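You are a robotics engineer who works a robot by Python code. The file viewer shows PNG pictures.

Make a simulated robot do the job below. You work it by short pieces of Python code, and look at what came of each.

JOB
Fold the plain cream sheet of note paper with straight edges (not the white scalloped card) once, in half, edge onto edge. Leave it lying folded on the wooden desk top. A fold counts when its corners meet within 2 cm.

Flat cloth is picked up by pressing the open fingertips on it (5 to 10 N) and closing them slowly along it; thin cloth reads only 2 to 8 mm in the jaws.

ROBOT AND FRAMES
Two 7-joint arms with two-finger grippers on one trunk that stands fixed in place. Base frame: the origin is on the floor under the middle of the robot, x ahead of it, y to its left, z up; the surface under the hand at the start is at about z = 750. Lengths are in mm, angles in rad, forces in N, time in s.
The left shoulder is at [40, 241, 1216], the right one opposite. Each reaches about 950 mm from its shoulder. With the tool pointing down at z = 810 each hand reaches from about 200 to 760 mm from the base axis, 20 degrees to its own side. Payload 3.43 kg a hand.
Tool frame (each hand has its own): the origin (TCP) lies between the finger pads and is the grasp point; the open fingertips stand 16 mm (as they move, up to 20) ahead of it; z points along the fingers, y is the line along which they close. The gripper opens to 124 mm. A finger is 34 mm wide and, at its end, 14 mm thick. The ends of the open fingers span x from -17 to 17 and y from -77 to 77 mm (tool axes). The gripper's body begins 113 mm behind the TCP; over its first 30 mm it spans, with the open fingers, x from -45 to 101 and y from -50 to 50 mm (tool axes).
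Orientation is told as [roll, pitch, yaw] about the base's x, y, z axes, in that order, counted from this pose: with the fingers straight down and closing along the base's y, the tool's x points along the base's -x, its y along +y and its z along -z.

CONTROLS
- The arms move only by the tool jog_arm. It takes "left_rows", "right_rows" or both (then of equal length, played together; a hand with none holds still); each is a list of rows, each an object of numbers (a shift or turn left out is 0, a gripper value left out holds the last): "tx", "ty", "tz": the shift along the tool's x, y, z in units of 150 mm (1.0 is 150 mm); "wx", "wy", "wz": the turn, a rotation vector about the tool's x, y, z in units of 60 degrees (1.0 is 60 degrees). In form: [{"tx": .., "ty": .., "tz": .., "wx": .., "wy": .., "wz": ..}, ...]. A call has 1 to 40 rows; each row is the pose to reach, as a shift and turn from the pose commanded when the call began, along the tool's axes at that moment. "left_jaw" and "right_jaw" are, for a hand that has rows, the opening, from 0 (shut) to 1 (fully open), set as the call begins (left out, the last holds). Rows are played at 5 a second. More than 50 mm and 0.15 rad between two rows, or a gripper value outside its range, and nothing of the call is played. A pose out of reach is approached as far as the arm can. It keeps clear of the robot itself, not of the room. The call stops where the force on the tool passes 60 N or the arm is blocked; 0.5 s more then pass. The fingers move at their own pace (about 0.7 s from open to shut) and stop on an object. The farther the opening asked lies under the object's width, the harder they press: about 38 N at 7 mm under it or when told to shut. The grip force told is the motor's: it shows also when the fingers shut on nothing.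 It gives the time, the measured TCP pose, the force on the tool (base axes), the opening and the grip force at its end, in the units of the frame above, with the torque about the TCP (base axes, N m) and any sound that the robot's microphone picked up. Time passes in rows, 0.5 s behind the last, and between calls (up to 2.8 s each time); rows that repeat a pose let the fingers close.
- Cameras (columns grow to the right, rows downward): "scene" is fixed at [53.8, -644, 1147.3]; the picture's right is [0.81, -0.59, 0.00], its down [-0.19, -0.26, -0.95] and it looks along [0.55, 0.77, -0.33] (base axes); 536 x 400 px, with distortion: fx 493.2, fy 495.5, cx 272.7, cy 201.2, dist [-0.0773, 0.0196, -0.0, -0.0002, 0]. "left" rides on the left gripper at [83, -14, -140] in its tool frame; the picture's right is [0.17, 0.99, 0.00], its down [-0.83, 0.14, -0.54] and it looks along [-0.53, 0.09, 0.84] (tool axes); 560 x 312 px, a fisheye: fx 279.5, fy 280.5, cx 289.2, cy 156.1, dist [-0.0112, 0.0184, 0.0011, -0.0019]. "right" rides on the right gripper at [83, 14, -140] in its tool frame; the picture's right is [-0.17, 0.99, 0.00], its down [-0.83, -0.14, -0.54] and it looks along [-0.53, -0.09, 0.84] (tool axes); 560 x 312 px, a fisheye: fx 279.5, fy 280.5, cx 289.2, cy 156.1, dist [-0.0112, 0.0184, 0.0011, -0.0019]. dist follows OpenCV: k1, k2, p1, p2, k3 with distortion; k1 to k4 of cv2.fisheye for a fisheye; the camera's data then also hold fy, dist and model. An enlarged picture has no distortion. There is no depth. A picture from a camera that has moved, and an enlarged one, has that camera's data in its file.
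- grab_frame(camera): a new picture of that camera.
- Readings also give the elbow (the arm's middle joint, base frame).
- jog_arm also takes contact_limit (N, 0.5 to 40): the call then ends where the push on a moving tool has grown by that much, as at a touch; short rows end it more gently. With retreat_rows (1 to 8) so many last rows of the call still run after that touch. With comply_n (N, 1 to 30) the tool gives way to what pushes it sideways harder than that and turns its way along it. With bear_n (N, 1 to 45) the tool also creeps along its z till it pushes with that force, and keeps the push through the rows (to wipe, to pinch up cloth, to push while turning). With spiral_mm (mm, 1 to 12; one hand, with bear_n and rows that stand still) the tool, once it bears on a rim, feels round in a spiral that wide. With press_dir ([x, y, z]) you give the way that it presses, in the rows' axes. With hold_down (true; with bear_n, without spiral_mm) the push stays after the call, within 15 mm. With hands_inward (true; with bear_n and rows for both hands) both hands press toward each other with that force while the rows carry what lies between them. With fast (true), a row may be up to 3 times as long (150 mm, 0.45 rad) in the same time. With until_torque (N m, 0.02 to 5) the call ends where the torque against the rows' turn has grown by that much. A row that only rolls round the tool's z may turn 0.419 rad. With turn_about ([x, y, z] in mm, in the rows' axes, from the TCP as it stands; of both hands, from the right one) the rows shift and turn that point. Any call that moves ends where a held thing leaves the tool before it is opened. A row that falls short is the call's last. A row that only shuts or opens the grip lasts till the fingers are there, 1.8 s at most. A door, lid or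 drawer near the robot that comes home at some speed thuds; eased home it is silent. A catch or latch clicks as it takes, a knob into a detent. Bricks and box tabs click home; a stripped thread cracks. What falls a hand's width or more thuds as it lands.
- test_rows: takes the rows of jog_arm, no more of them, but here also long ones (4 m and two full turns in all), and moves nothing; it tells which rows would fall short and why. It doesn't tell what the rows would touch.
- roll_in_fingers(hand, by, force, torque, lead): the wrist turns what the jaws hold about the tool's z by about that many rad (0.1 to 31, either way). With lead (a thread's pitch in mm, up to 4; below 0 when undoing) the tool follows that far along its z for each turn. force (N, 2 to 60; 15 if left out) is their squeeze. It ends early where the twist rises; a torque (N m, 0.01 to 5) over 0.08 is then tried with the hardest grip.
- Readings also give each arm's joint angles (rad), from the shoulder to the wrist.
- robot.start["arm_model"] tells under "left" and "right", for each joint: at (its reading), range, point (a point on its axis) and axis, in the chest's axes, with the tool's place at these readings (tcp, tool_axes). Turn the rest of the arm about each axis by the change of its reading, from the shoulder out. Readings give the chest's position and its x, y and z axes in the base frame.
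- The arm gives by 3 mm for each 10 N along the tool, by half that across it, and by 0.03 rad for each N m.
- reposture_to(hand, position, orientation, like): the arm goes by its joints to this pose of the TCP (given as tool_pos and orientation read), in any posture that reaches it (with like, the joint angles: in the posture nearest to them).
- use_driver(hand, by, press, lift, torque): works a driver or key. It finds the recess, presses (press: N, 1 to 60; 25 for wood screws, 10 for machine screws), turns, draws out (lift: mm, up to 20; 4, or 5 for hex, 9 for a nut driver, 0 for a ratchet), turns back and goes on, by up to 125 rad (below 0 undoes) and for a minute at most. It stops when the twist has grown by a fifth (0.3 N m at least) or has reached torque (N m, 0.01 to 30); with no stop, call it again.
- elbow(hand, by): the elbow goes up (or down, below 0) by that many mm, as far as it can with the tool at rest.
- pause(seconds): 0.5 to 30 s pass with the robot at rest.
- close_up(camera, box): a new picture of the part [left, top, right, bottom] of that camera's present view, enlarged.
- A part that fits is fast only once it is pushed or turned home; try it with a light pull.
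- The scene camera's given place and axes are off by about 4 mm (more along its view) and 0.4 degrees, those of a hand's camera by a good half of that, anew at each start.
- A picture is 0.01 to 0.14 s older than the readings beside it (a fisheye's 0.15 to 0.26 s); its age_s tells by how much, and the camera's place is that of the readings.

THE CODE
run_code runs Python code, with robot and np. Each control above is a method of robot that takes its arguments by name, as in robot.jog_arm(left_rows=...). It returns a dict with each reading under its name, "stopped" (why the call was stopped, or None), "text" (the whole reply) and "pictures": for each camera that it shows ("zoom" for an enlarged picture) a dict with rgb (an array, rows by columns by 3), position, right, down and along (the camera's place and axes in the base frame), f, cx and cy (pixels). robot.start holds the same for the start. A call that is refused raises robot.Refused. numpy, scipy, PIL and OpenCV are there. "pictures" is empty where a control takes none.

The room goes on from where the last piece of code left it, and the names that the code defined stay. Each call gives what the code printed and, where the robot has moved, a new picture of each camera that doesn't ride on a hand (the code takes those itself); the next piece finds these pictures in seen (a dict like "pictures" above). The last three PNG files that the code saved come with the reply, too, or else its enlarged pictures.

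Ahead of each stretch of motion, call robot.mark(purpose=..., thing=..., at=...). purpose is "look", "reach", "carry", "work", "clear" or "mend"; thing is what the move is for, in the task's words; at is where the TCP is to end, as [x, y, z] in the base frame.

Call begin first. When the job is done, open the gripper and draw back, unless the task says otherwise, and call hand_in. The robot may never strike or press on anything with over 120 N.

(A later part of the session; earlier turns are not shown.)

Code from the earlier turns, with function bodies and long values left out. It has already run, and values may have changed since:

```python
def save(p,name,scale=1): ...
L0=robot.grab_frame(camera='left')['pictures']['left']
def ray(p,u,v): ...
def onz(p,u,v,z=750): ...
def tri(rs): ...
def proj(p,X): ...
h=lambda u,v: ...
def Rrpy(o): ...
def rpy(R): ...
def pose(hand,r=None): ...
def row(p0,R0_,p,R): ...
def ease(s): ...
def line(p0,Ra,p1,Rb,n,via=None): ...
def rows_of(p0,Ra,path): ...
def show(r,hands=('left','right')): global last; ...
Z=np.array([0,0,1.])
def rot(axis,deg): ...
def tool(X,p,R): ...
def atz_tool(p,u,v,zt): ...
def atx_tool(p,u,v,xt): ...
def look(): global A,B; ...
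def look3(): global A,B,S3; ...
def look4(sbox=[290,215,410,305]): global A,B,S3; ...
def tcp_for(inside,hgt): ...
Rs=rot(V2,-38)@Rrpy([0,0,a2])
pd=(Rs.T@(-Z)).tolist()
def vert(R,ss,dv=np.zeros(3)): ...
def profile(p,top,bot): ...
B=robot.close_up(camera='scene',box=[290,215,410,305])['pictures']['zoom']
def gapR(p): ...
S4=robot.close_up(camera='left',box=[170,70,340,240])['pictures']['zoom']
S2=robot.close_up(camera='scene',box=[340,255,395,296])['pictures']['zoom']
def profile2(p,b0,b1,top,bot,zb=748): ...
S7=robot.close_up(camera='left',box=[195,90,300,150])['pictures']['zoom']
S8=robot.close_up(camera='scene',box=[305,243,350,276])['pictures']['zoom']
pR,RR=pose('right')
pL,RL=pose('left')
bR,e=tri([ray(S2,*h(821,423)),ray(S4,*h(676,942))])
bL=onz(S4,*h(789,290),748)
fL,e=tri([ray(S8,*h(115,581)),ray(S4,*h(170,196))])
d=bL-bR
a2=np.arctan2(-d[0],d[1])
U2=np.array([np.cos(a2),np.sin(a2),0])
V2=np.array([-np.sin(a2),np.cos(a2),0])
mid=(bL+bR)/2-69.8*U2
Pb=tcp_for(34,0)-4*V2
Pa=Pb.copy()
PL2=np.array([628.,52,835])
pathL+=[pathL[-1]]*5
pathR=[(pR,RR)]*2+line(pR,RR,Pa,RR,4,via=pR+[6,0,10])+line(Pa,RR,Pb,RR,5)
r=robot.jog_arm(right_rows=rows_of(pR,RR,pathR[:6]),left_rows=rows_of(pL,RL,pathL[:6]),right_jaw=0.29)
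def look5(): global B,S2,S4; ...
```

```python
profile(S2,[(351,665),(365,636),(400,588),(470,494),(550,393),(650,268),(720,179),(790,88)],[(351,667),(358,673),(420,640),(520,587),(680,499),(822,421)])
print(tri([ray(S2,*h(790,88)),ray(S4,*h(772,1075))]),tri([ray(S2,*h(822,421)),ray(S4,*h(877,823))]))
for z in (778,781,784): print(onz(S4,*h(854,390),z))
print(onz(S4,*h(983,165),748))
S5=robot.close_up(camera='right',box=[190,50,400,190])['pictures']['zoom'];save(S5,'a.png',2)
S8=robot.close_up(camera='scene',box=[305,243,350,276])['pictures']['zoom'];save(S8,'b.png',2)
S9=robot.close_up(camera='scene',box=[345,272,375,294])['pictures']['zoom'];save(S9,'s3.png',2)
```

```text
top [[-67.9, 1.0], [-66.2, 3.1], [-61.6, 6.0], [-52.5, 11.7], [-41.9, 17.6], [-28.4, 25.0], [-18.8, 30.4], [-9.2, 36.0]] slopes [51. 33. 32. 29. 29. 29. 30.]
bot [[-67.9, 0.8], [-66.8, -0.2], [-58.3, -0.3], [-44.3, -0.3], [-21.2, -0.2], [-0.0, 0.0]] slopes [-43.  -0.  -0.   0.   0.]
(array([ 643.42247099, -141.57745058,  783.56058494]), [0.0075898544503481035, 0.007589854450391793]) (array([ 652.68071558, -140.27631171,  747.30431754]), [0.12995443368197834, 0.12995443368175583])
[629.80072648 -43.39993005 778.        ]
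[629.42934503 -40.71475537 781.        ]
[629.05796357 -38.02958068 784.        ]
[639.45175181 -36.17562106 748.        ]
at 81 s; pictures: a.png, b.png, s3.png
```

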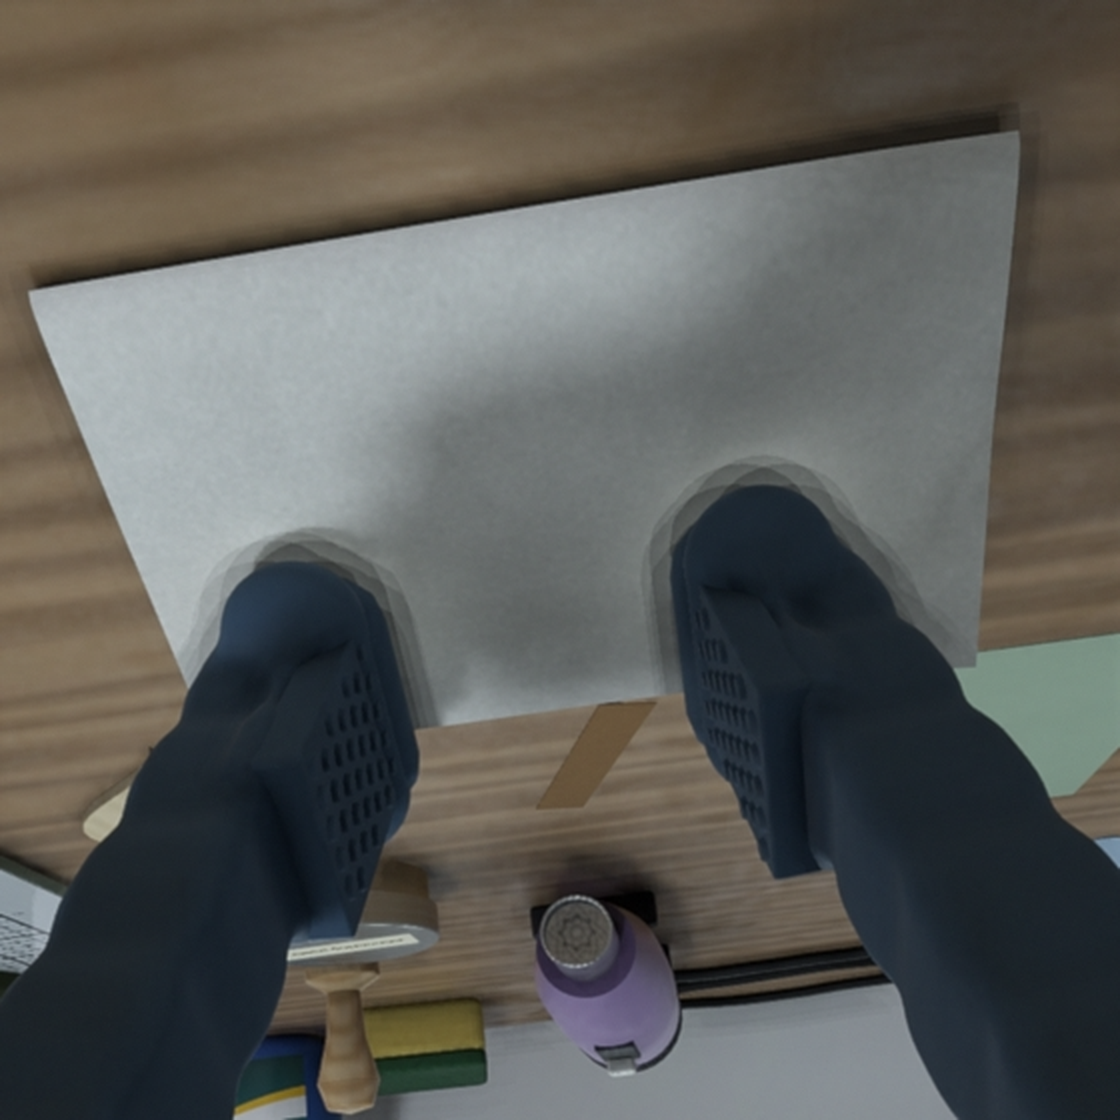

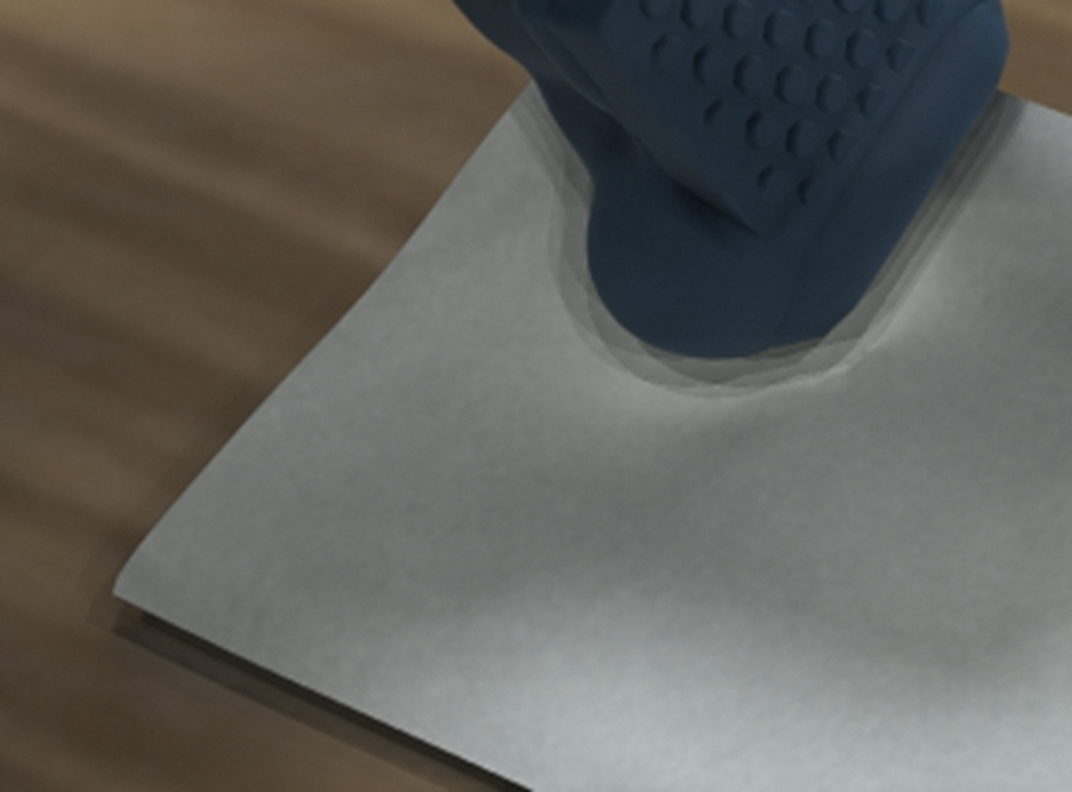

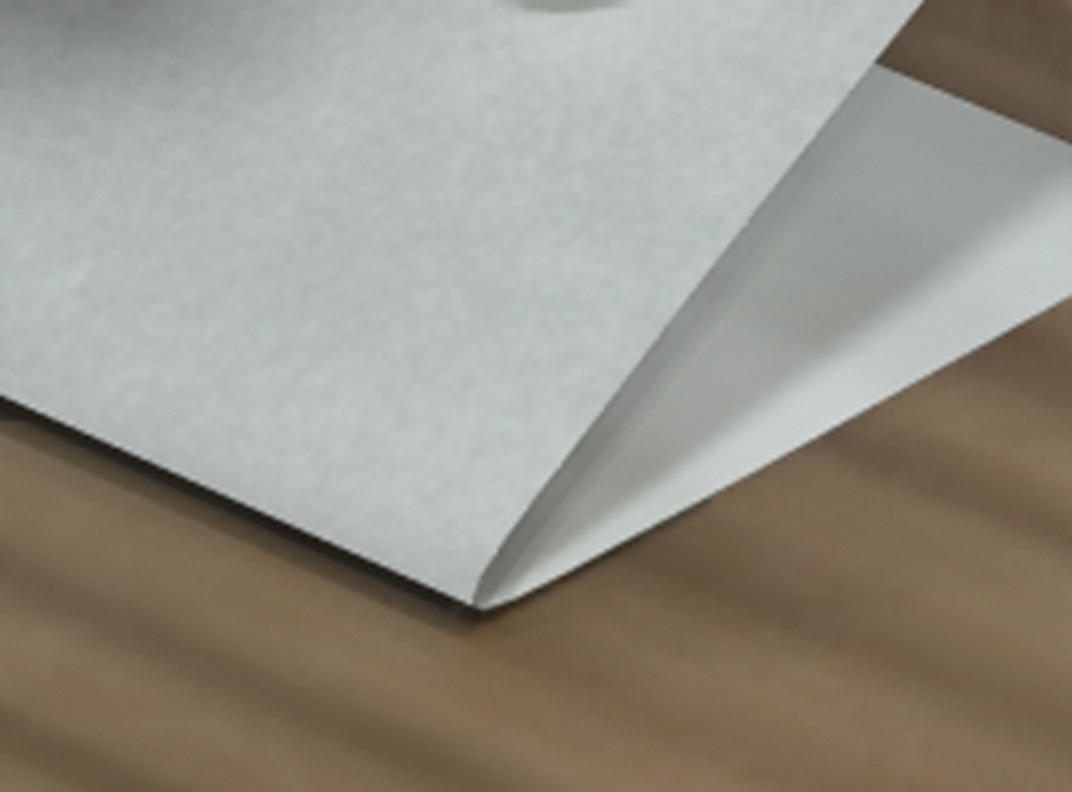

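```python
pR,RR=pose('right')
robot.mark(purpose='work',thing='cream sheet of note paper: stroke the top half toward the fold',at=[603,-98,773])
Pb=pR.copy();Pb[2]=775.0
r=robot.jog_arm(right_rows=rows_of(pR,RR,line(pR,RR,Pb,RR,5)));show(r,['right'])
r=robot.jog_arm(right_rows=[{'tz':0}]*3,bear_n=8,press_dir=pd);show(r,['right'])
S1=robot.close_up(camera='scene',box=[340,258,395,299])['pictures']['zoom'];save(S1,'a.png',2)
r=robot.jog_arm(right_rows=vert(Rs,(0,0,0,0,0),-7*U2),bear_n=8,press_dir=pd);show(r,['right'])
B=robot.close_up(camera='scene',box=[295,225,405,307])['pictures']['zoom'];save(B,'b.png',2)
S2=robot.close_up(camera='scene',box=[340,258,395,299])['pictures']['zoom'];save(S2,'s3.png',2)
```

```text
t 82.7 stopped None
right [611.0, -96.8, 776.3] [-0.004, -0.67, 0.138] F [0.5, -0.3, 0.1] T [0.01, -0.02, 0.01] gap 36.1 gf 0.0
t 83.6 stopped None
right [609.2, -96.9, 773.9] [-0.003, -0.676, 0.136] F [-1.2, -0.8, 11.1] T [0.01, 0.08, 0.04] gap 36.1 gf 0.1
t 85.0 stopped None
right [605.7, -97.0, 774.9] [-0.003, -0.678, 0.135] F [3.3, 0.1, 7.0] T [0.03, -0.02, 0.0] gap 36.1 gf 0.1
at 85 s; pictures: scene, a.png, b.png, s3.png
```

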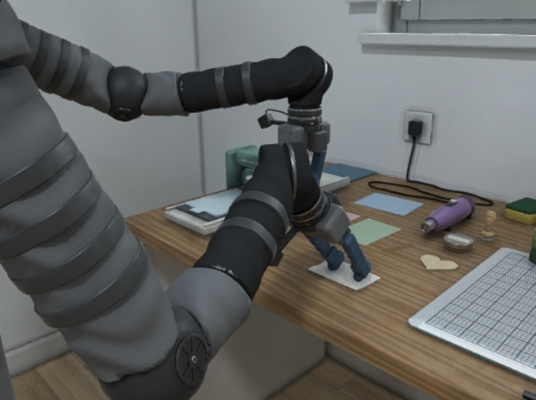

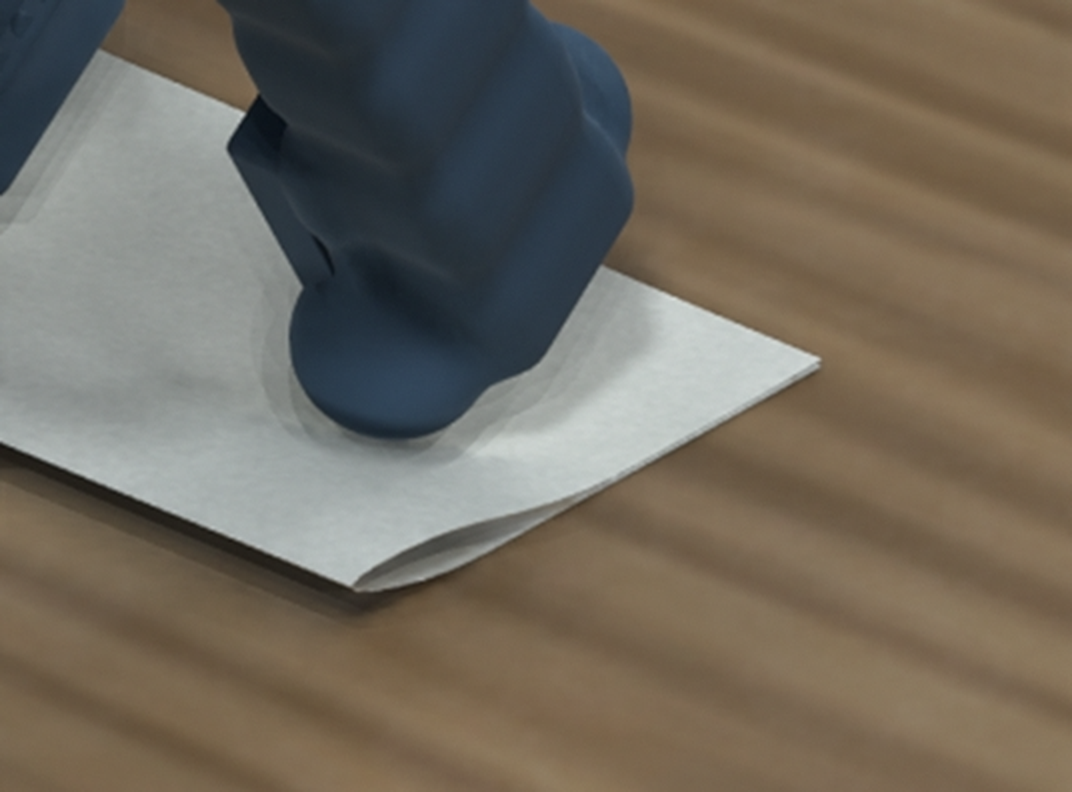

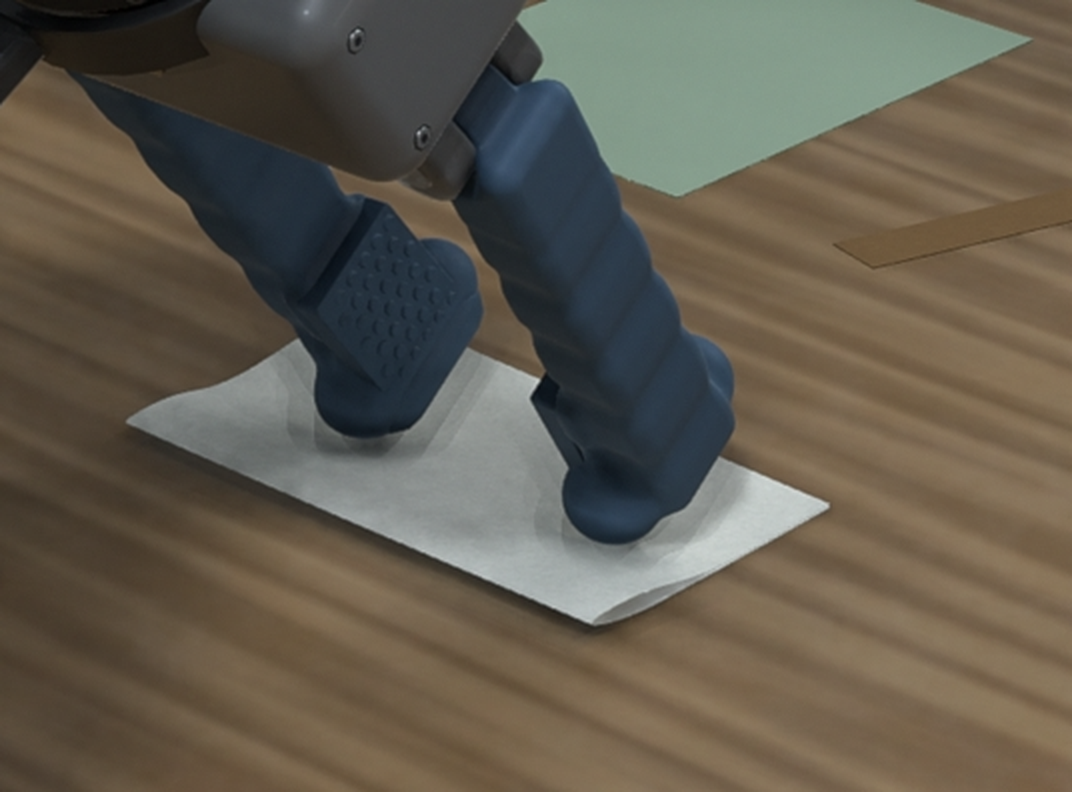

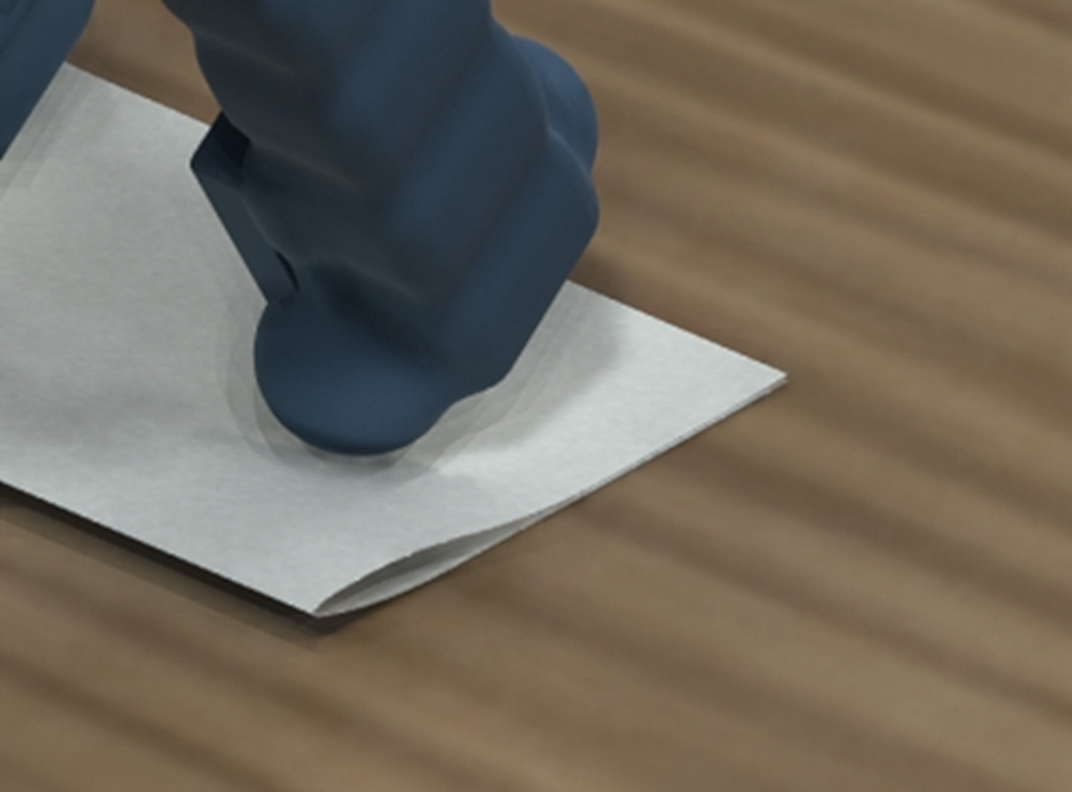

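```python
pR,RR=pose('right');pL,RL=pose('left')
cR=onz(S2,*h(787,381),747.5);print('corner R by scene',cR.round(1))
mid0=cR-69.8*U2+54*V2;mid0[2]=748;print('mid now',mid0.round(1))
midT=np.array([503.,-52,748])
dv=midT-mid0
print('desk edge near there',[onz(L0,*h(u,v),748).round(0) for u,v in [(100,120),(200,96),(300,80)]])
RLa=rot(V2,-2.5)@Rrpy([0,0,a2-np.pi/2])
tipN=np.array([0,-71,8.0])
print('near tip dir',(RLa@tipN).round(1),'far',(RLa@np.array([0,71,8.])).round(1))
def tcpL(s,hgt,m): return m+s*U2+(hgt+8.5)*Z-RLa@tipN
PLa=tcpL(65,1,midT);print(PLa)
pathR=line(pR,RR,pR+dv,RR,6)+[(pR+dv+25*Z,RR)]*6+[(pR+dv,RR)]
pathL=[(pL,RL)]*6+line(pL,RL,PLa+22*U2+6*Z,RLa,5)+[(PLa,RLa)]*2
print(robot.test_rows(right_rows=rows_of(pR,RR,pathR),left_rows=rows_of(pL,RL,pathL))['text'])
```

```text
corner R by scene [ 647.5 -141.   747.5]
mid now [571.9 -95.5 748. ]
desk edge near there [array([ 479., -213.,  748.]), array([459., -97., 748.]), array([445.,  -8., 748.])]
near tip dir [-70.1  -8.2 -11.1] far [70.8  8.3 -4.9]
[637.65584392 -36.16710185 768.58936228]
every row is in reach
at 85 s; pictures: scene
```

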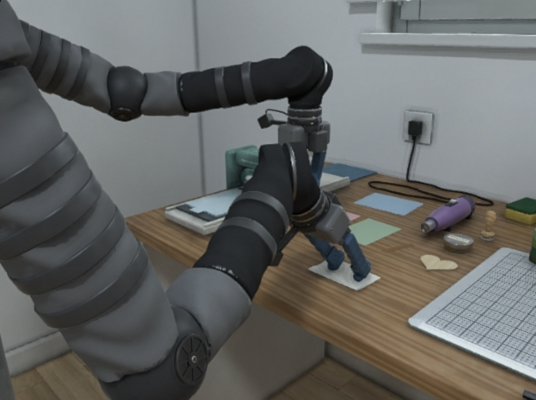

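```python
robot.mark(purpose='carry',thing='cream sheet of note paper',at=(pR+dv).round(0).tolist())
r=robot.jog_arm(right_rows=rows_of(pR,RR,line(pR,RR,pR+dv,RR,9)),bear_n=6,press_dir=pd);show(r,['right'])
print(r['right_elbow'])
B=robot.close_up(camera='scene',box=[235,225,365,322])['pictures']['zoom'];save(B,'b.png',2)
A=robot.grab_frame(camera='right')['pictures']['right'];save(A,'a.png',2)
S3=robot.grab_frame(camera='left')['pictures']['left'];save(S3,'s3.png',2)
```

```text
t 87.4 stopped None
right [536.0, -55.2, 773.6] [-0.003, -0.676, 0.135] F [0.9, 0.0, 5.4] T [0.07, 0.0, 0.0] gap 35.4 gf 0.1
[126.3, -262.6, 856.9]
at 87 s; pictures: scene, b.png, a.png, s3.png
```

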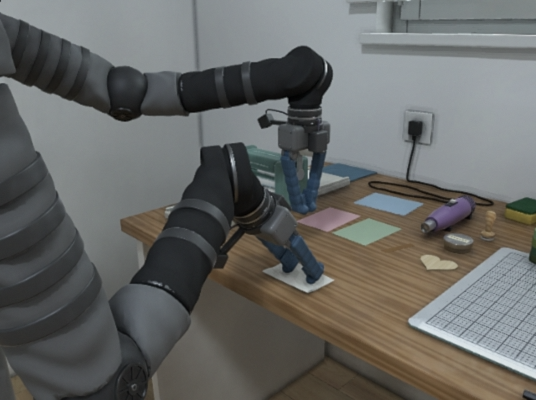

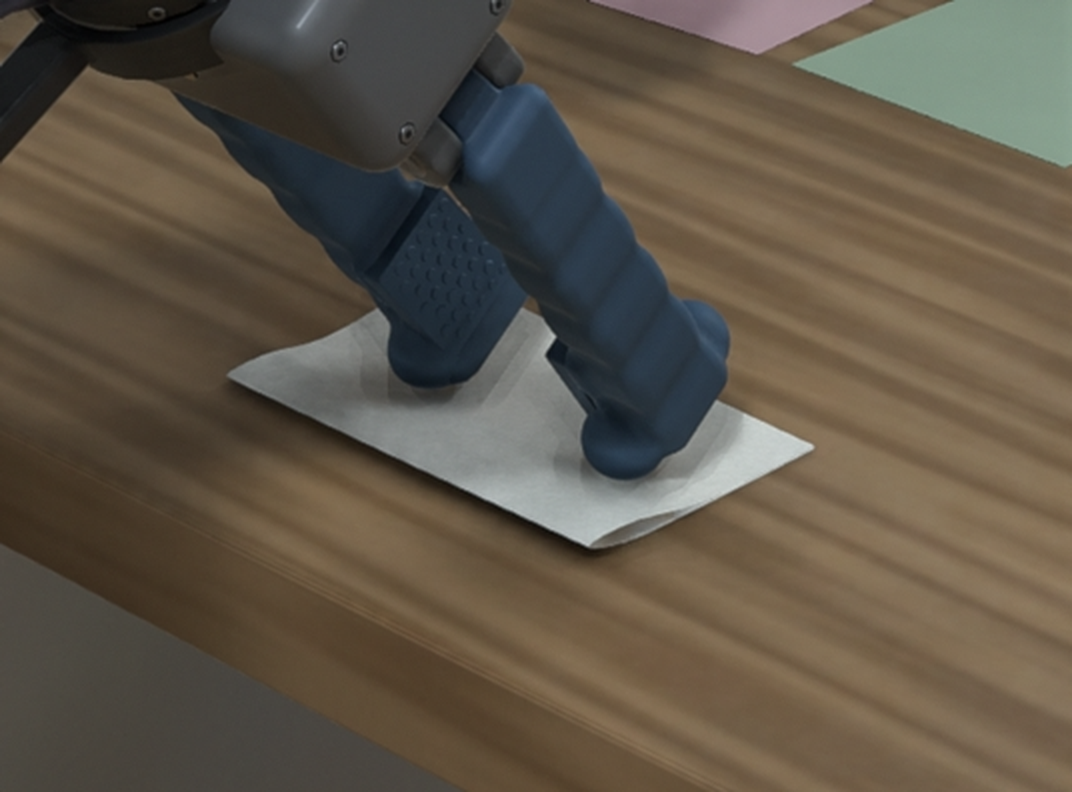

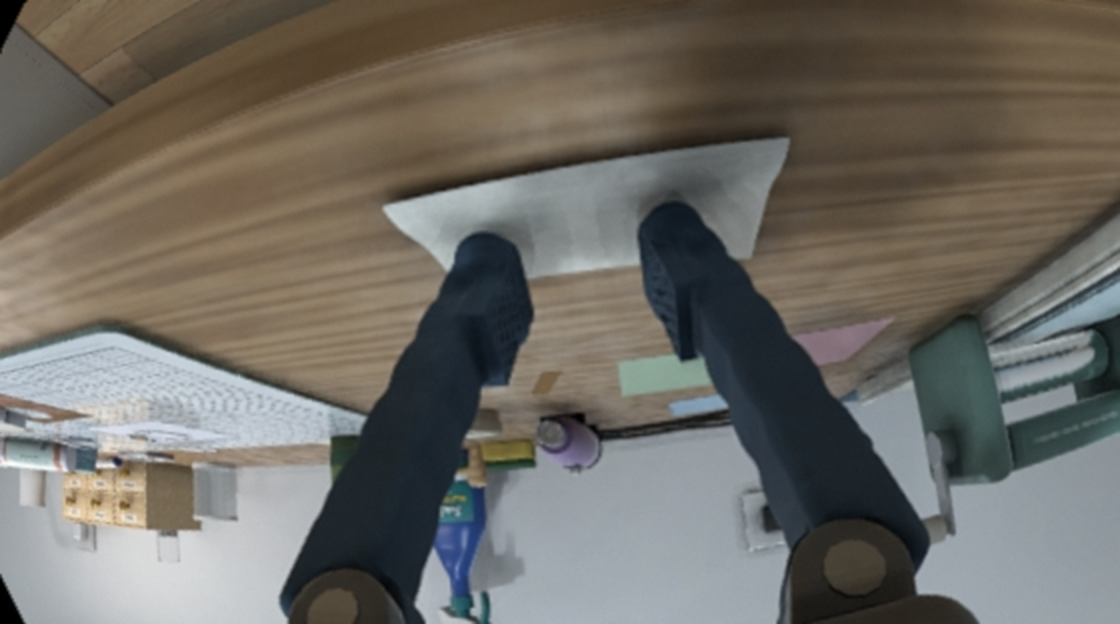

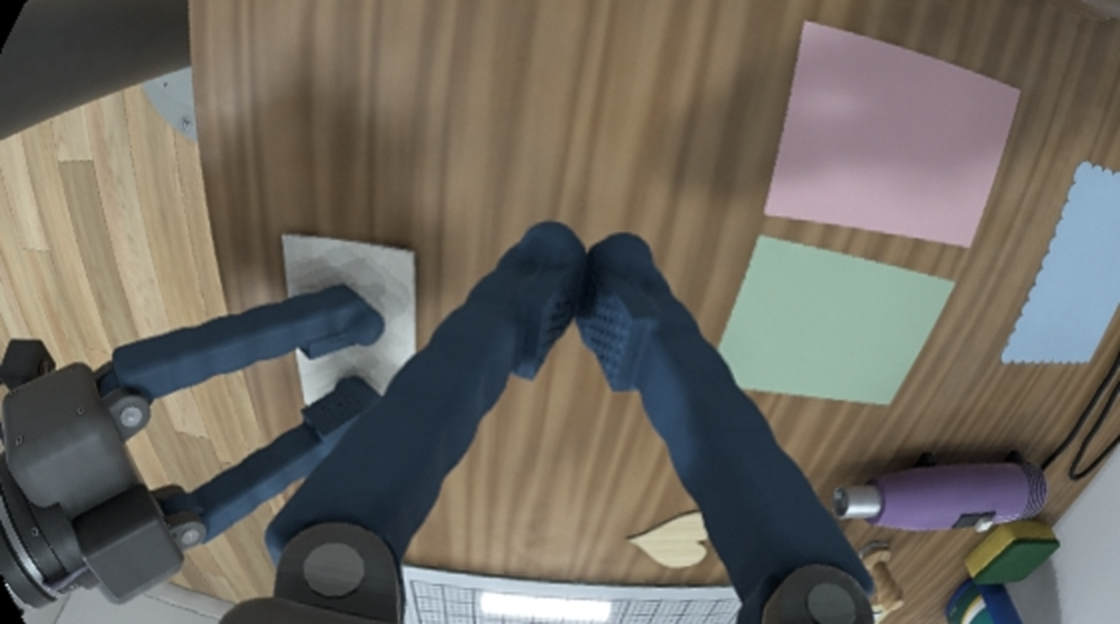

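```python
pR,RR=pose('right');pL,RL=pose('left')
cR=onz(B,*h(815,448),747.5);cL=onz(S3,*h(415,252),748);print(cR.round(1),cL.round(1))
mid=cR-69.8*U2+54*V2;mid[2]=748;print('mid',mid.round(1))
PLh=tcpL(80,7,mid);print(PLh)
robot.mark(purpose='reach',thing='cream sheet of note paper: lower half',at=PLh.round(0).tolist())
n=9
pathL=line(pL,RL,PLh,RLa,n,via=[PLh[0],PLh[1]+8,830])
pathR=line(pR,RR,pR+38*Z+2*V2,RR,n)
r=robot.jog_arm(right_rows=rows_of(pR,RR,pathR),left_rows=rows_of(pL,RL,pathL),left_jaw=1.0);show(r)
def look6():
    global B,S2,S4,A
    B=robot.close_up(camera='scene',box=[245,225,355,307])['pictures']['zoom'];save(B,'b.png',2)
    S2=robot.close_up(camera='scene',box=[290,256,348,299])['pictures']['zoom'];save(S2,'s3.png',2)
    Lf=robot.grab_frame(camera='left')['pictures']['left']
    q=np.array([proj(Lf,mid+a*U2+b*V2+c*Z) for a in (-8,92) for b in (-60,60) for c in (0,36)])
    bx=[max(0,q[:,0].min()),max(0,q[:,1].min()),min(559,q[:,0].max()),min(311,q[:,1].max())]
    S4=robot.close_up(camera='left',box=[int(x) for x in bx])['pictures']['zoom'];save(S4,'a.png',2)
look6()
```

```text
[ 577.3 -100.1  747.5] [564.4   5.6 748. ]
mid [501.7 -54.6 748. ]
[651.23244249 -37.00713808 774.58936228]
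t 89.8 stopped None
left [650.6, -37.6, 777.4] [0.041, 0.002, -1.448] F [0.6, 0.5, -0.3] T [0.02, -0.02, 0.0] gap 123.9 gf 0.2
right [535.5, -51.8, 807.9] [-0.005, -0.67, 0.138] F [-1.0, 0.8, 0.3] T [0.01, -0.03, 0.01] gap 36.4 gf 0.0
at 90 s; pictures: scene, b.png, s3.png, a.png
```

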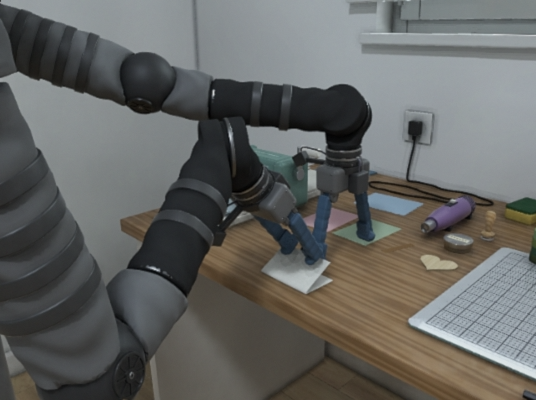

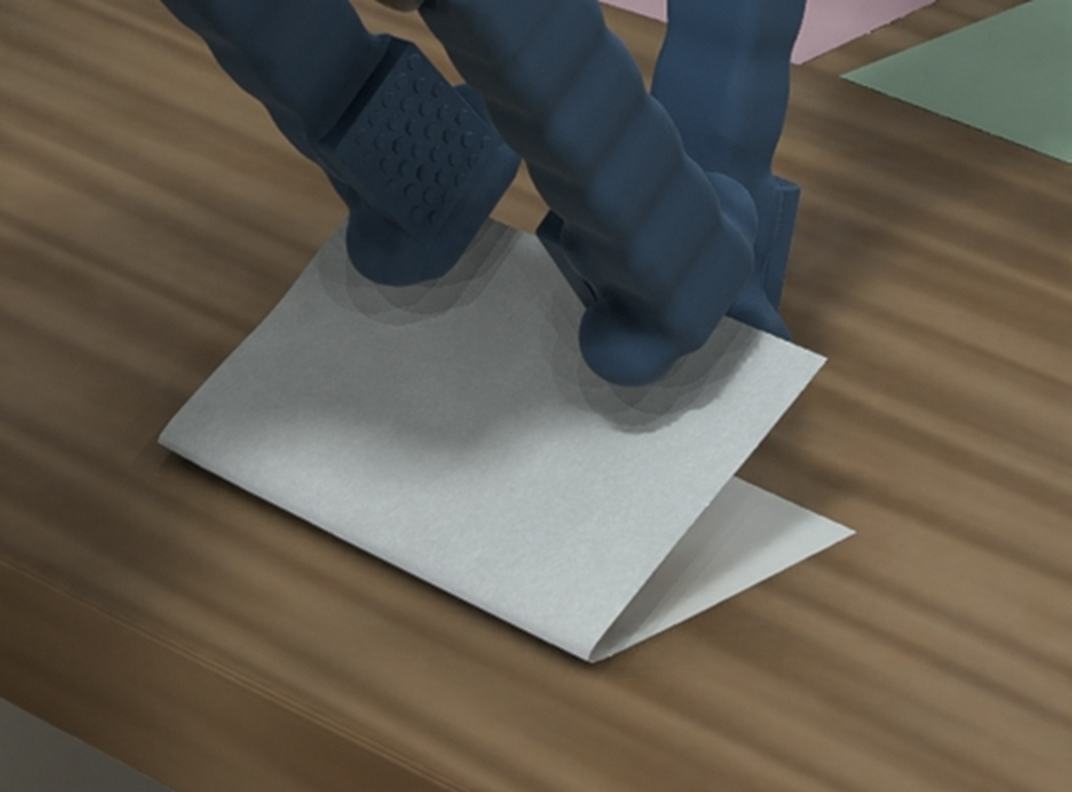

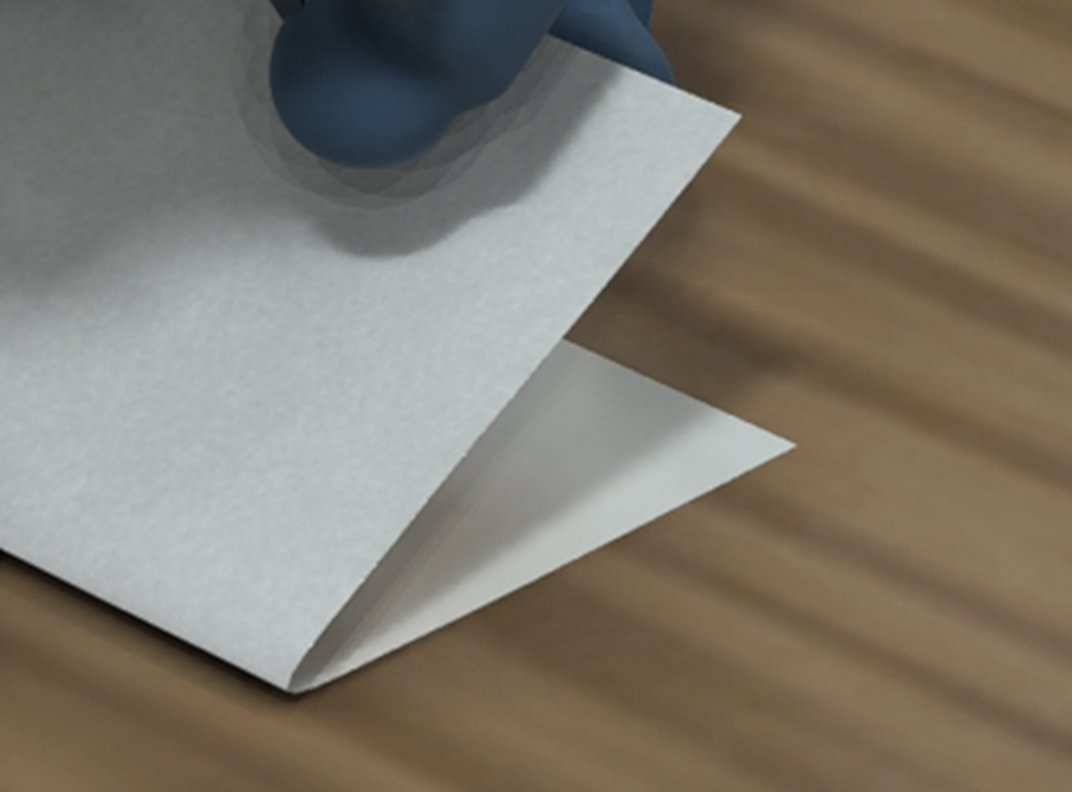

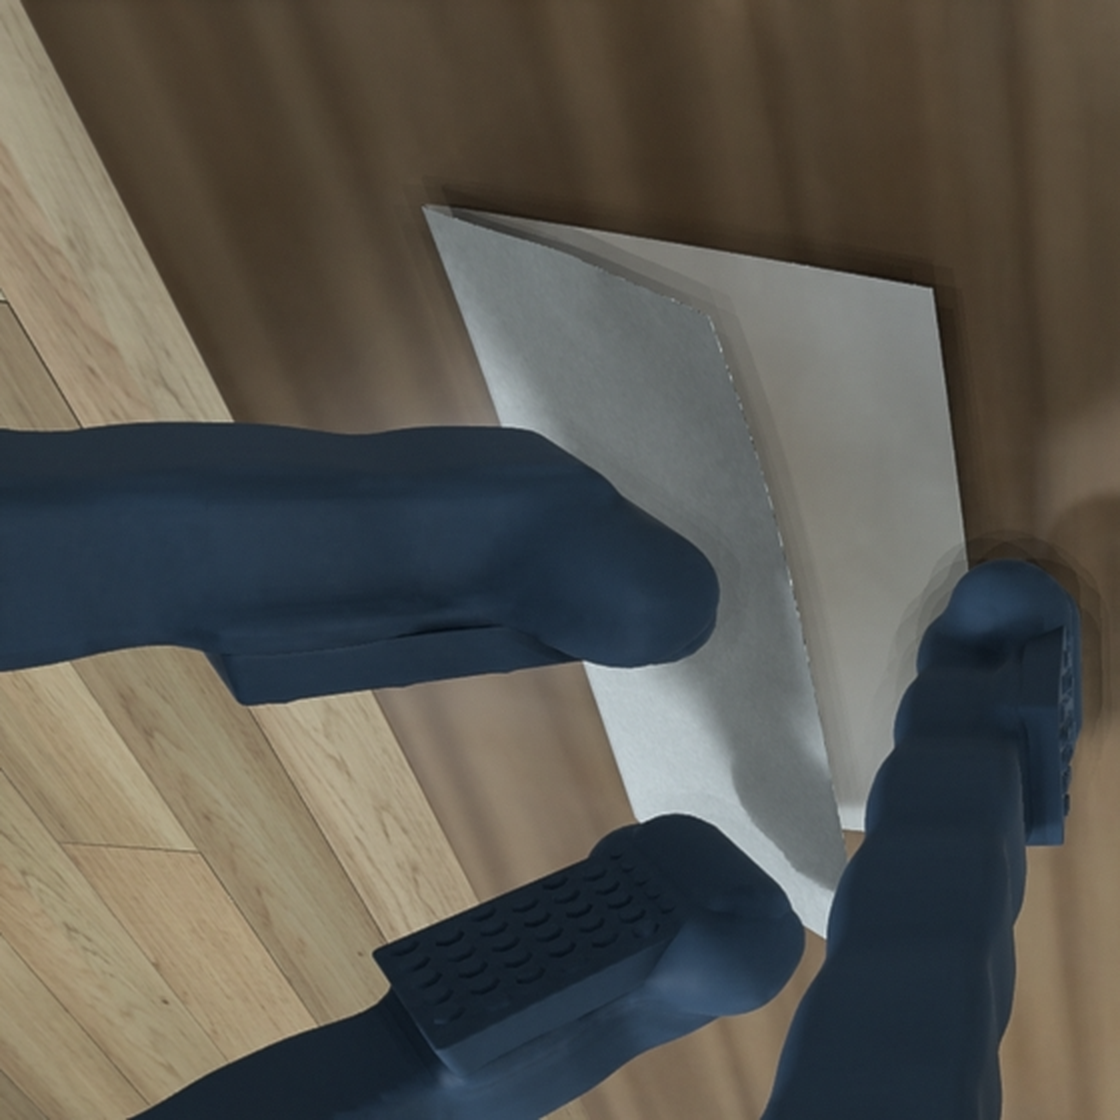

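```python
pR,RR=pose('right');pL,RL=pose('left')
profile(S2,[(287,685),(300,661),(360,582),(440,485),(560,337),(650,227),(742,116)],[(287,687),(295,693),(360,662),(520,583),(797,445)])
def attool(p,u,v,zt,P,R):
    o,d=ray(p,*h(u,v));o_=R.T@(o-P);d_=R.T@d
    t=(zt-o_[2])/d_[2];return o+t*d, o_+t*d_
tw,tt=attool(S4,1010,612,8,pL,RL);print('tip',tw.round(1),tt.round(1))
bL=onz(S4,*h(933,288),748);bM=onz(S4,*h(969,570),748);fL=onz(S4,*h(424,207),749)
print(bL.round(1),bM.round(1),fL.round(1),'tip beyond edge',((tw-bM)@U2).round(1),'tip v',((tw-bL)@V2+54).round(1))
print('top corner L',[onz(S4,*h(709,316),z).round(1) for z in (780,783,786)])
print('scene corner',onz(S2,*h(797,445),747.5).round(1))
```

```text
top [[-68.3, 1.1], [-66.7, 2.9], [-59.2, 7.9], [-49.1, 13.8], [-33.7, 23.0], [-22.0, 30.0], [-9.9, 37.0]] slopes [48. 34. 30. 31. 31. 30.]
bot [[-68.3, 0.9], [-67.2, -0.1], [-58.9, -0.2], [-38.0, -0.2], [0.0, 0.0]] slopes [-44.  -1.   0.   0.]
tip [582.3 -35.6 766.6] [ 10.3 -67.9   8. ]
[562.9   5.1 748. ] [569.9 -39.3 748. ] [495.1  -3.8 749. ] tip beyond edge 12.8 tip v 11.3
top corner L [array([548.7,   1.6, 780. ]), array([550.4,   2.5, 783. ]), array([552.1,   3.4, 786. ])]
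scene corner [575.7 -99.  747.5]
at 90 s; pictures: none, as the robot has not moved
```

```python
PLp=pL-18*U2;PLp[2]=773.5
robot.mark(purpose='work',thing='cream sheet of note paper: pin the lower half',at=[round(PLp[0]),round(PLp[1]),770])
r=robot.jog_arm(left_rows=rows_of(pL,RL,line(pL,RL,PLp,RL,4,via=pL-11*U2)));show(r,['left'])
r=robot.jog_arm(left_rows=[{'tz':0}]*4,bear_n=14,hold_down=True);show(r)
look6()
```

```text
t 91.0 stopped None
left [633.9, -39.9, 771.9] [0.043, -0.001, -1.447] F [-0.1, 0.6, 0.2] T [-0.02, 0.08, 0.0] gap 123.9 gf 0.0
t 92.3 stopped None
left [634.4, -39.8, 768.0] [0.023, -0.001, -1.453] F [1.9, 0.9, 11.8] T [-0.05, 0.82, -0.04] gap 123.9 gf 0.0
right [535.2, -51.7, 808.0] [-0.005, -0.67, 0.138] F [-0.2, 0.0, -0.2] T [-0.02, -0.01, 0.01] gap 36.4 gf 0.1
at 92 s; pictures: scene, b.png, s3.png, a.png
```

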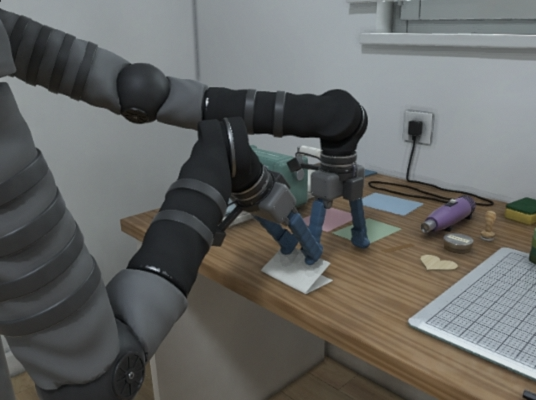

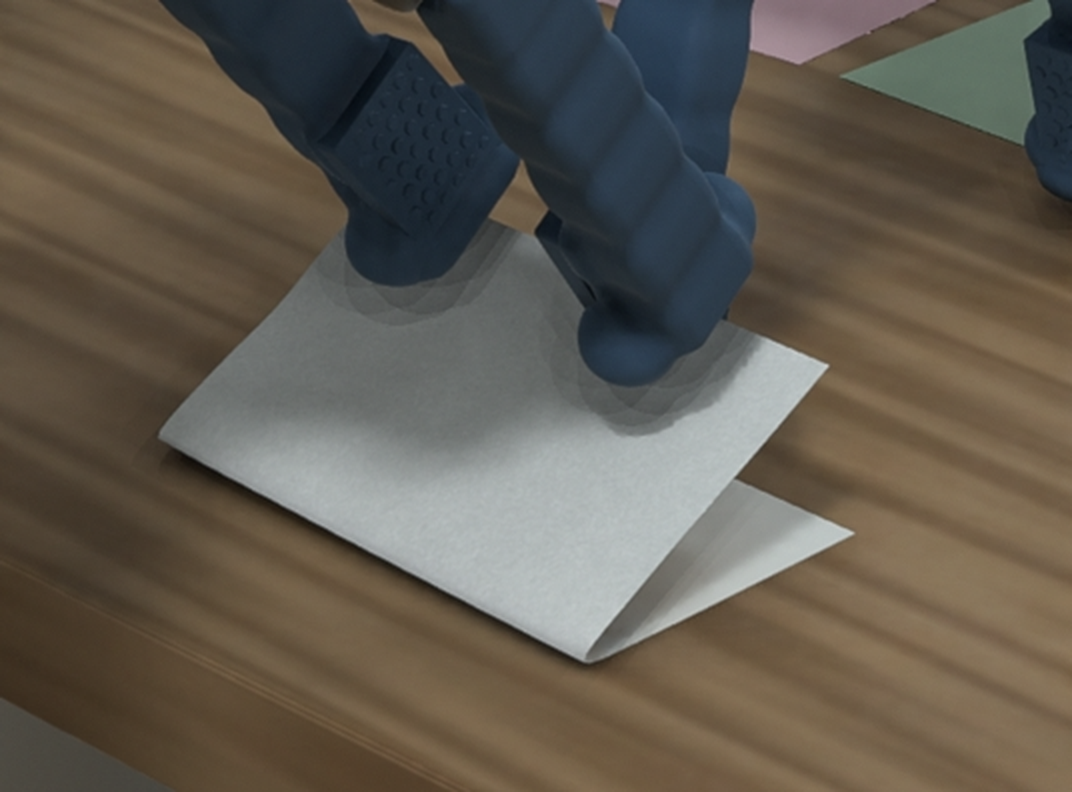

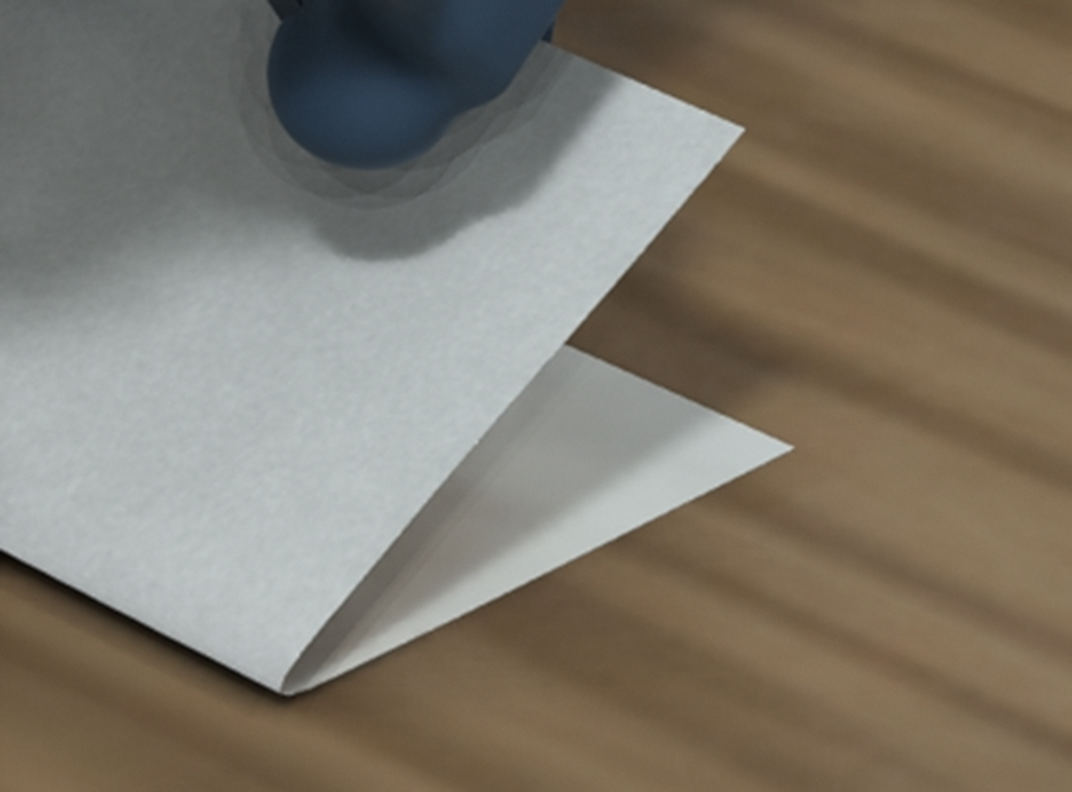

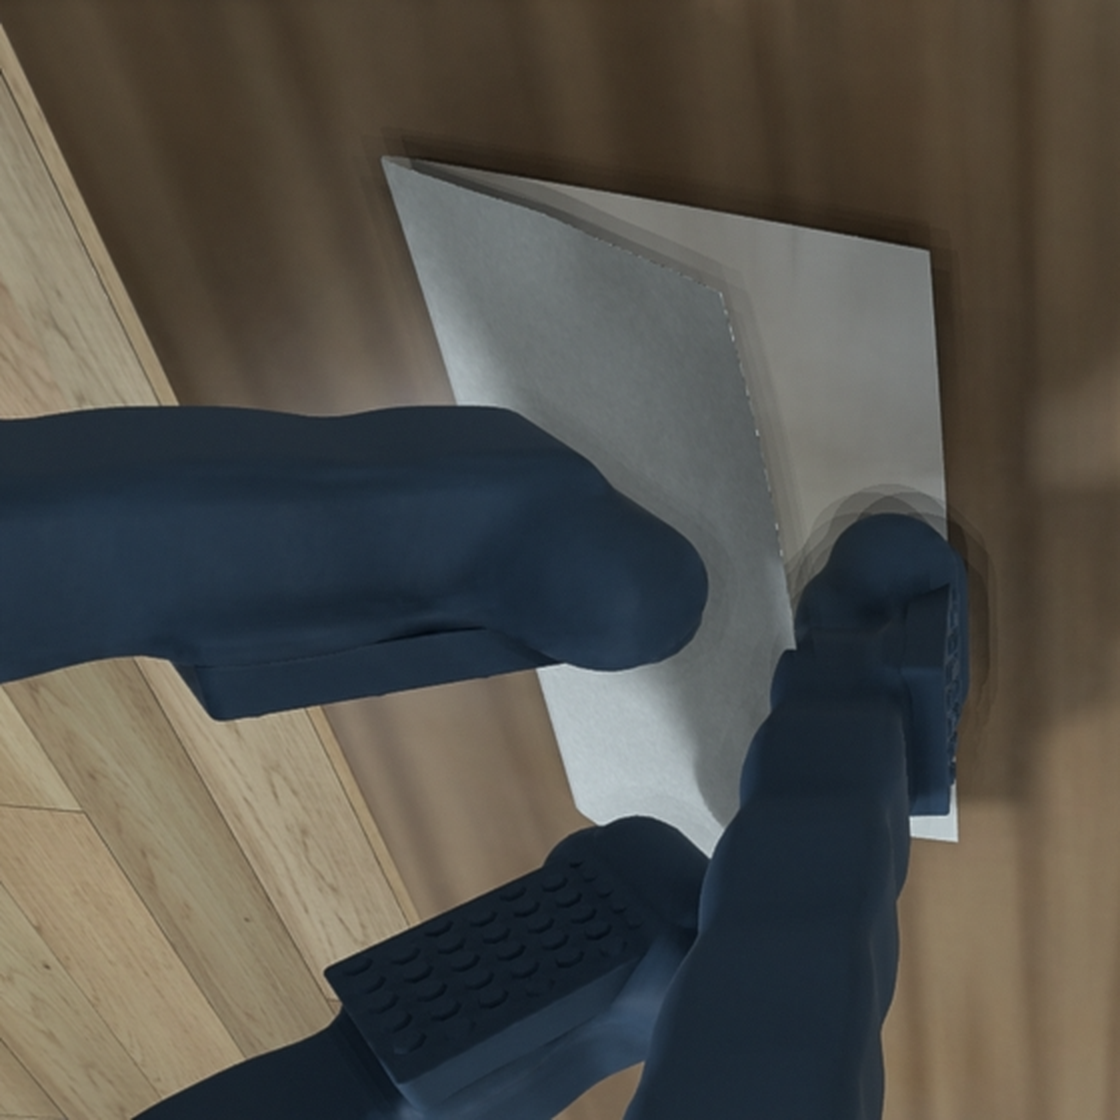

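```python
pR,RR=pose('right')
cR=onz(S2,*h(793,448),747.5);mid=cR-69.8*U2+54*V2;mid[2]=748
Pb=pR+2.5*V2-1.5*U2;Pb[2]=783
robot.mark(purpose='work',thing='cream sheet of note paper: stroke the top half toward the fold',at=[round(Pb[0]-8),round(Pb[1]),774])
r=robot.jog_arm(right_rows=rows_of(pR,RR,line(pR,RR,Pb,RR,6,via=pR+2.5*V2-8*Z)),right_jaw=0.35);show(r)
look6()
```

```text
t 94.1 stopped None
left [634.4, -39.9, 767.9] [0.021, 0.001, -1.456] F [2.2, 1.5, 13.8] T [-0.02, 0.89, -0.09] gap 123.9 gf 0.1
right [534.7, -50.2, 784.7] [-0.005, -0.67, 0.138] F [0.2, 1.1, 0.7] T [0.01, 0.04, 0.0] gap 42.6 gf 0.1
at 94 s; pictures: scene, b.png, s3.png, a.png
```

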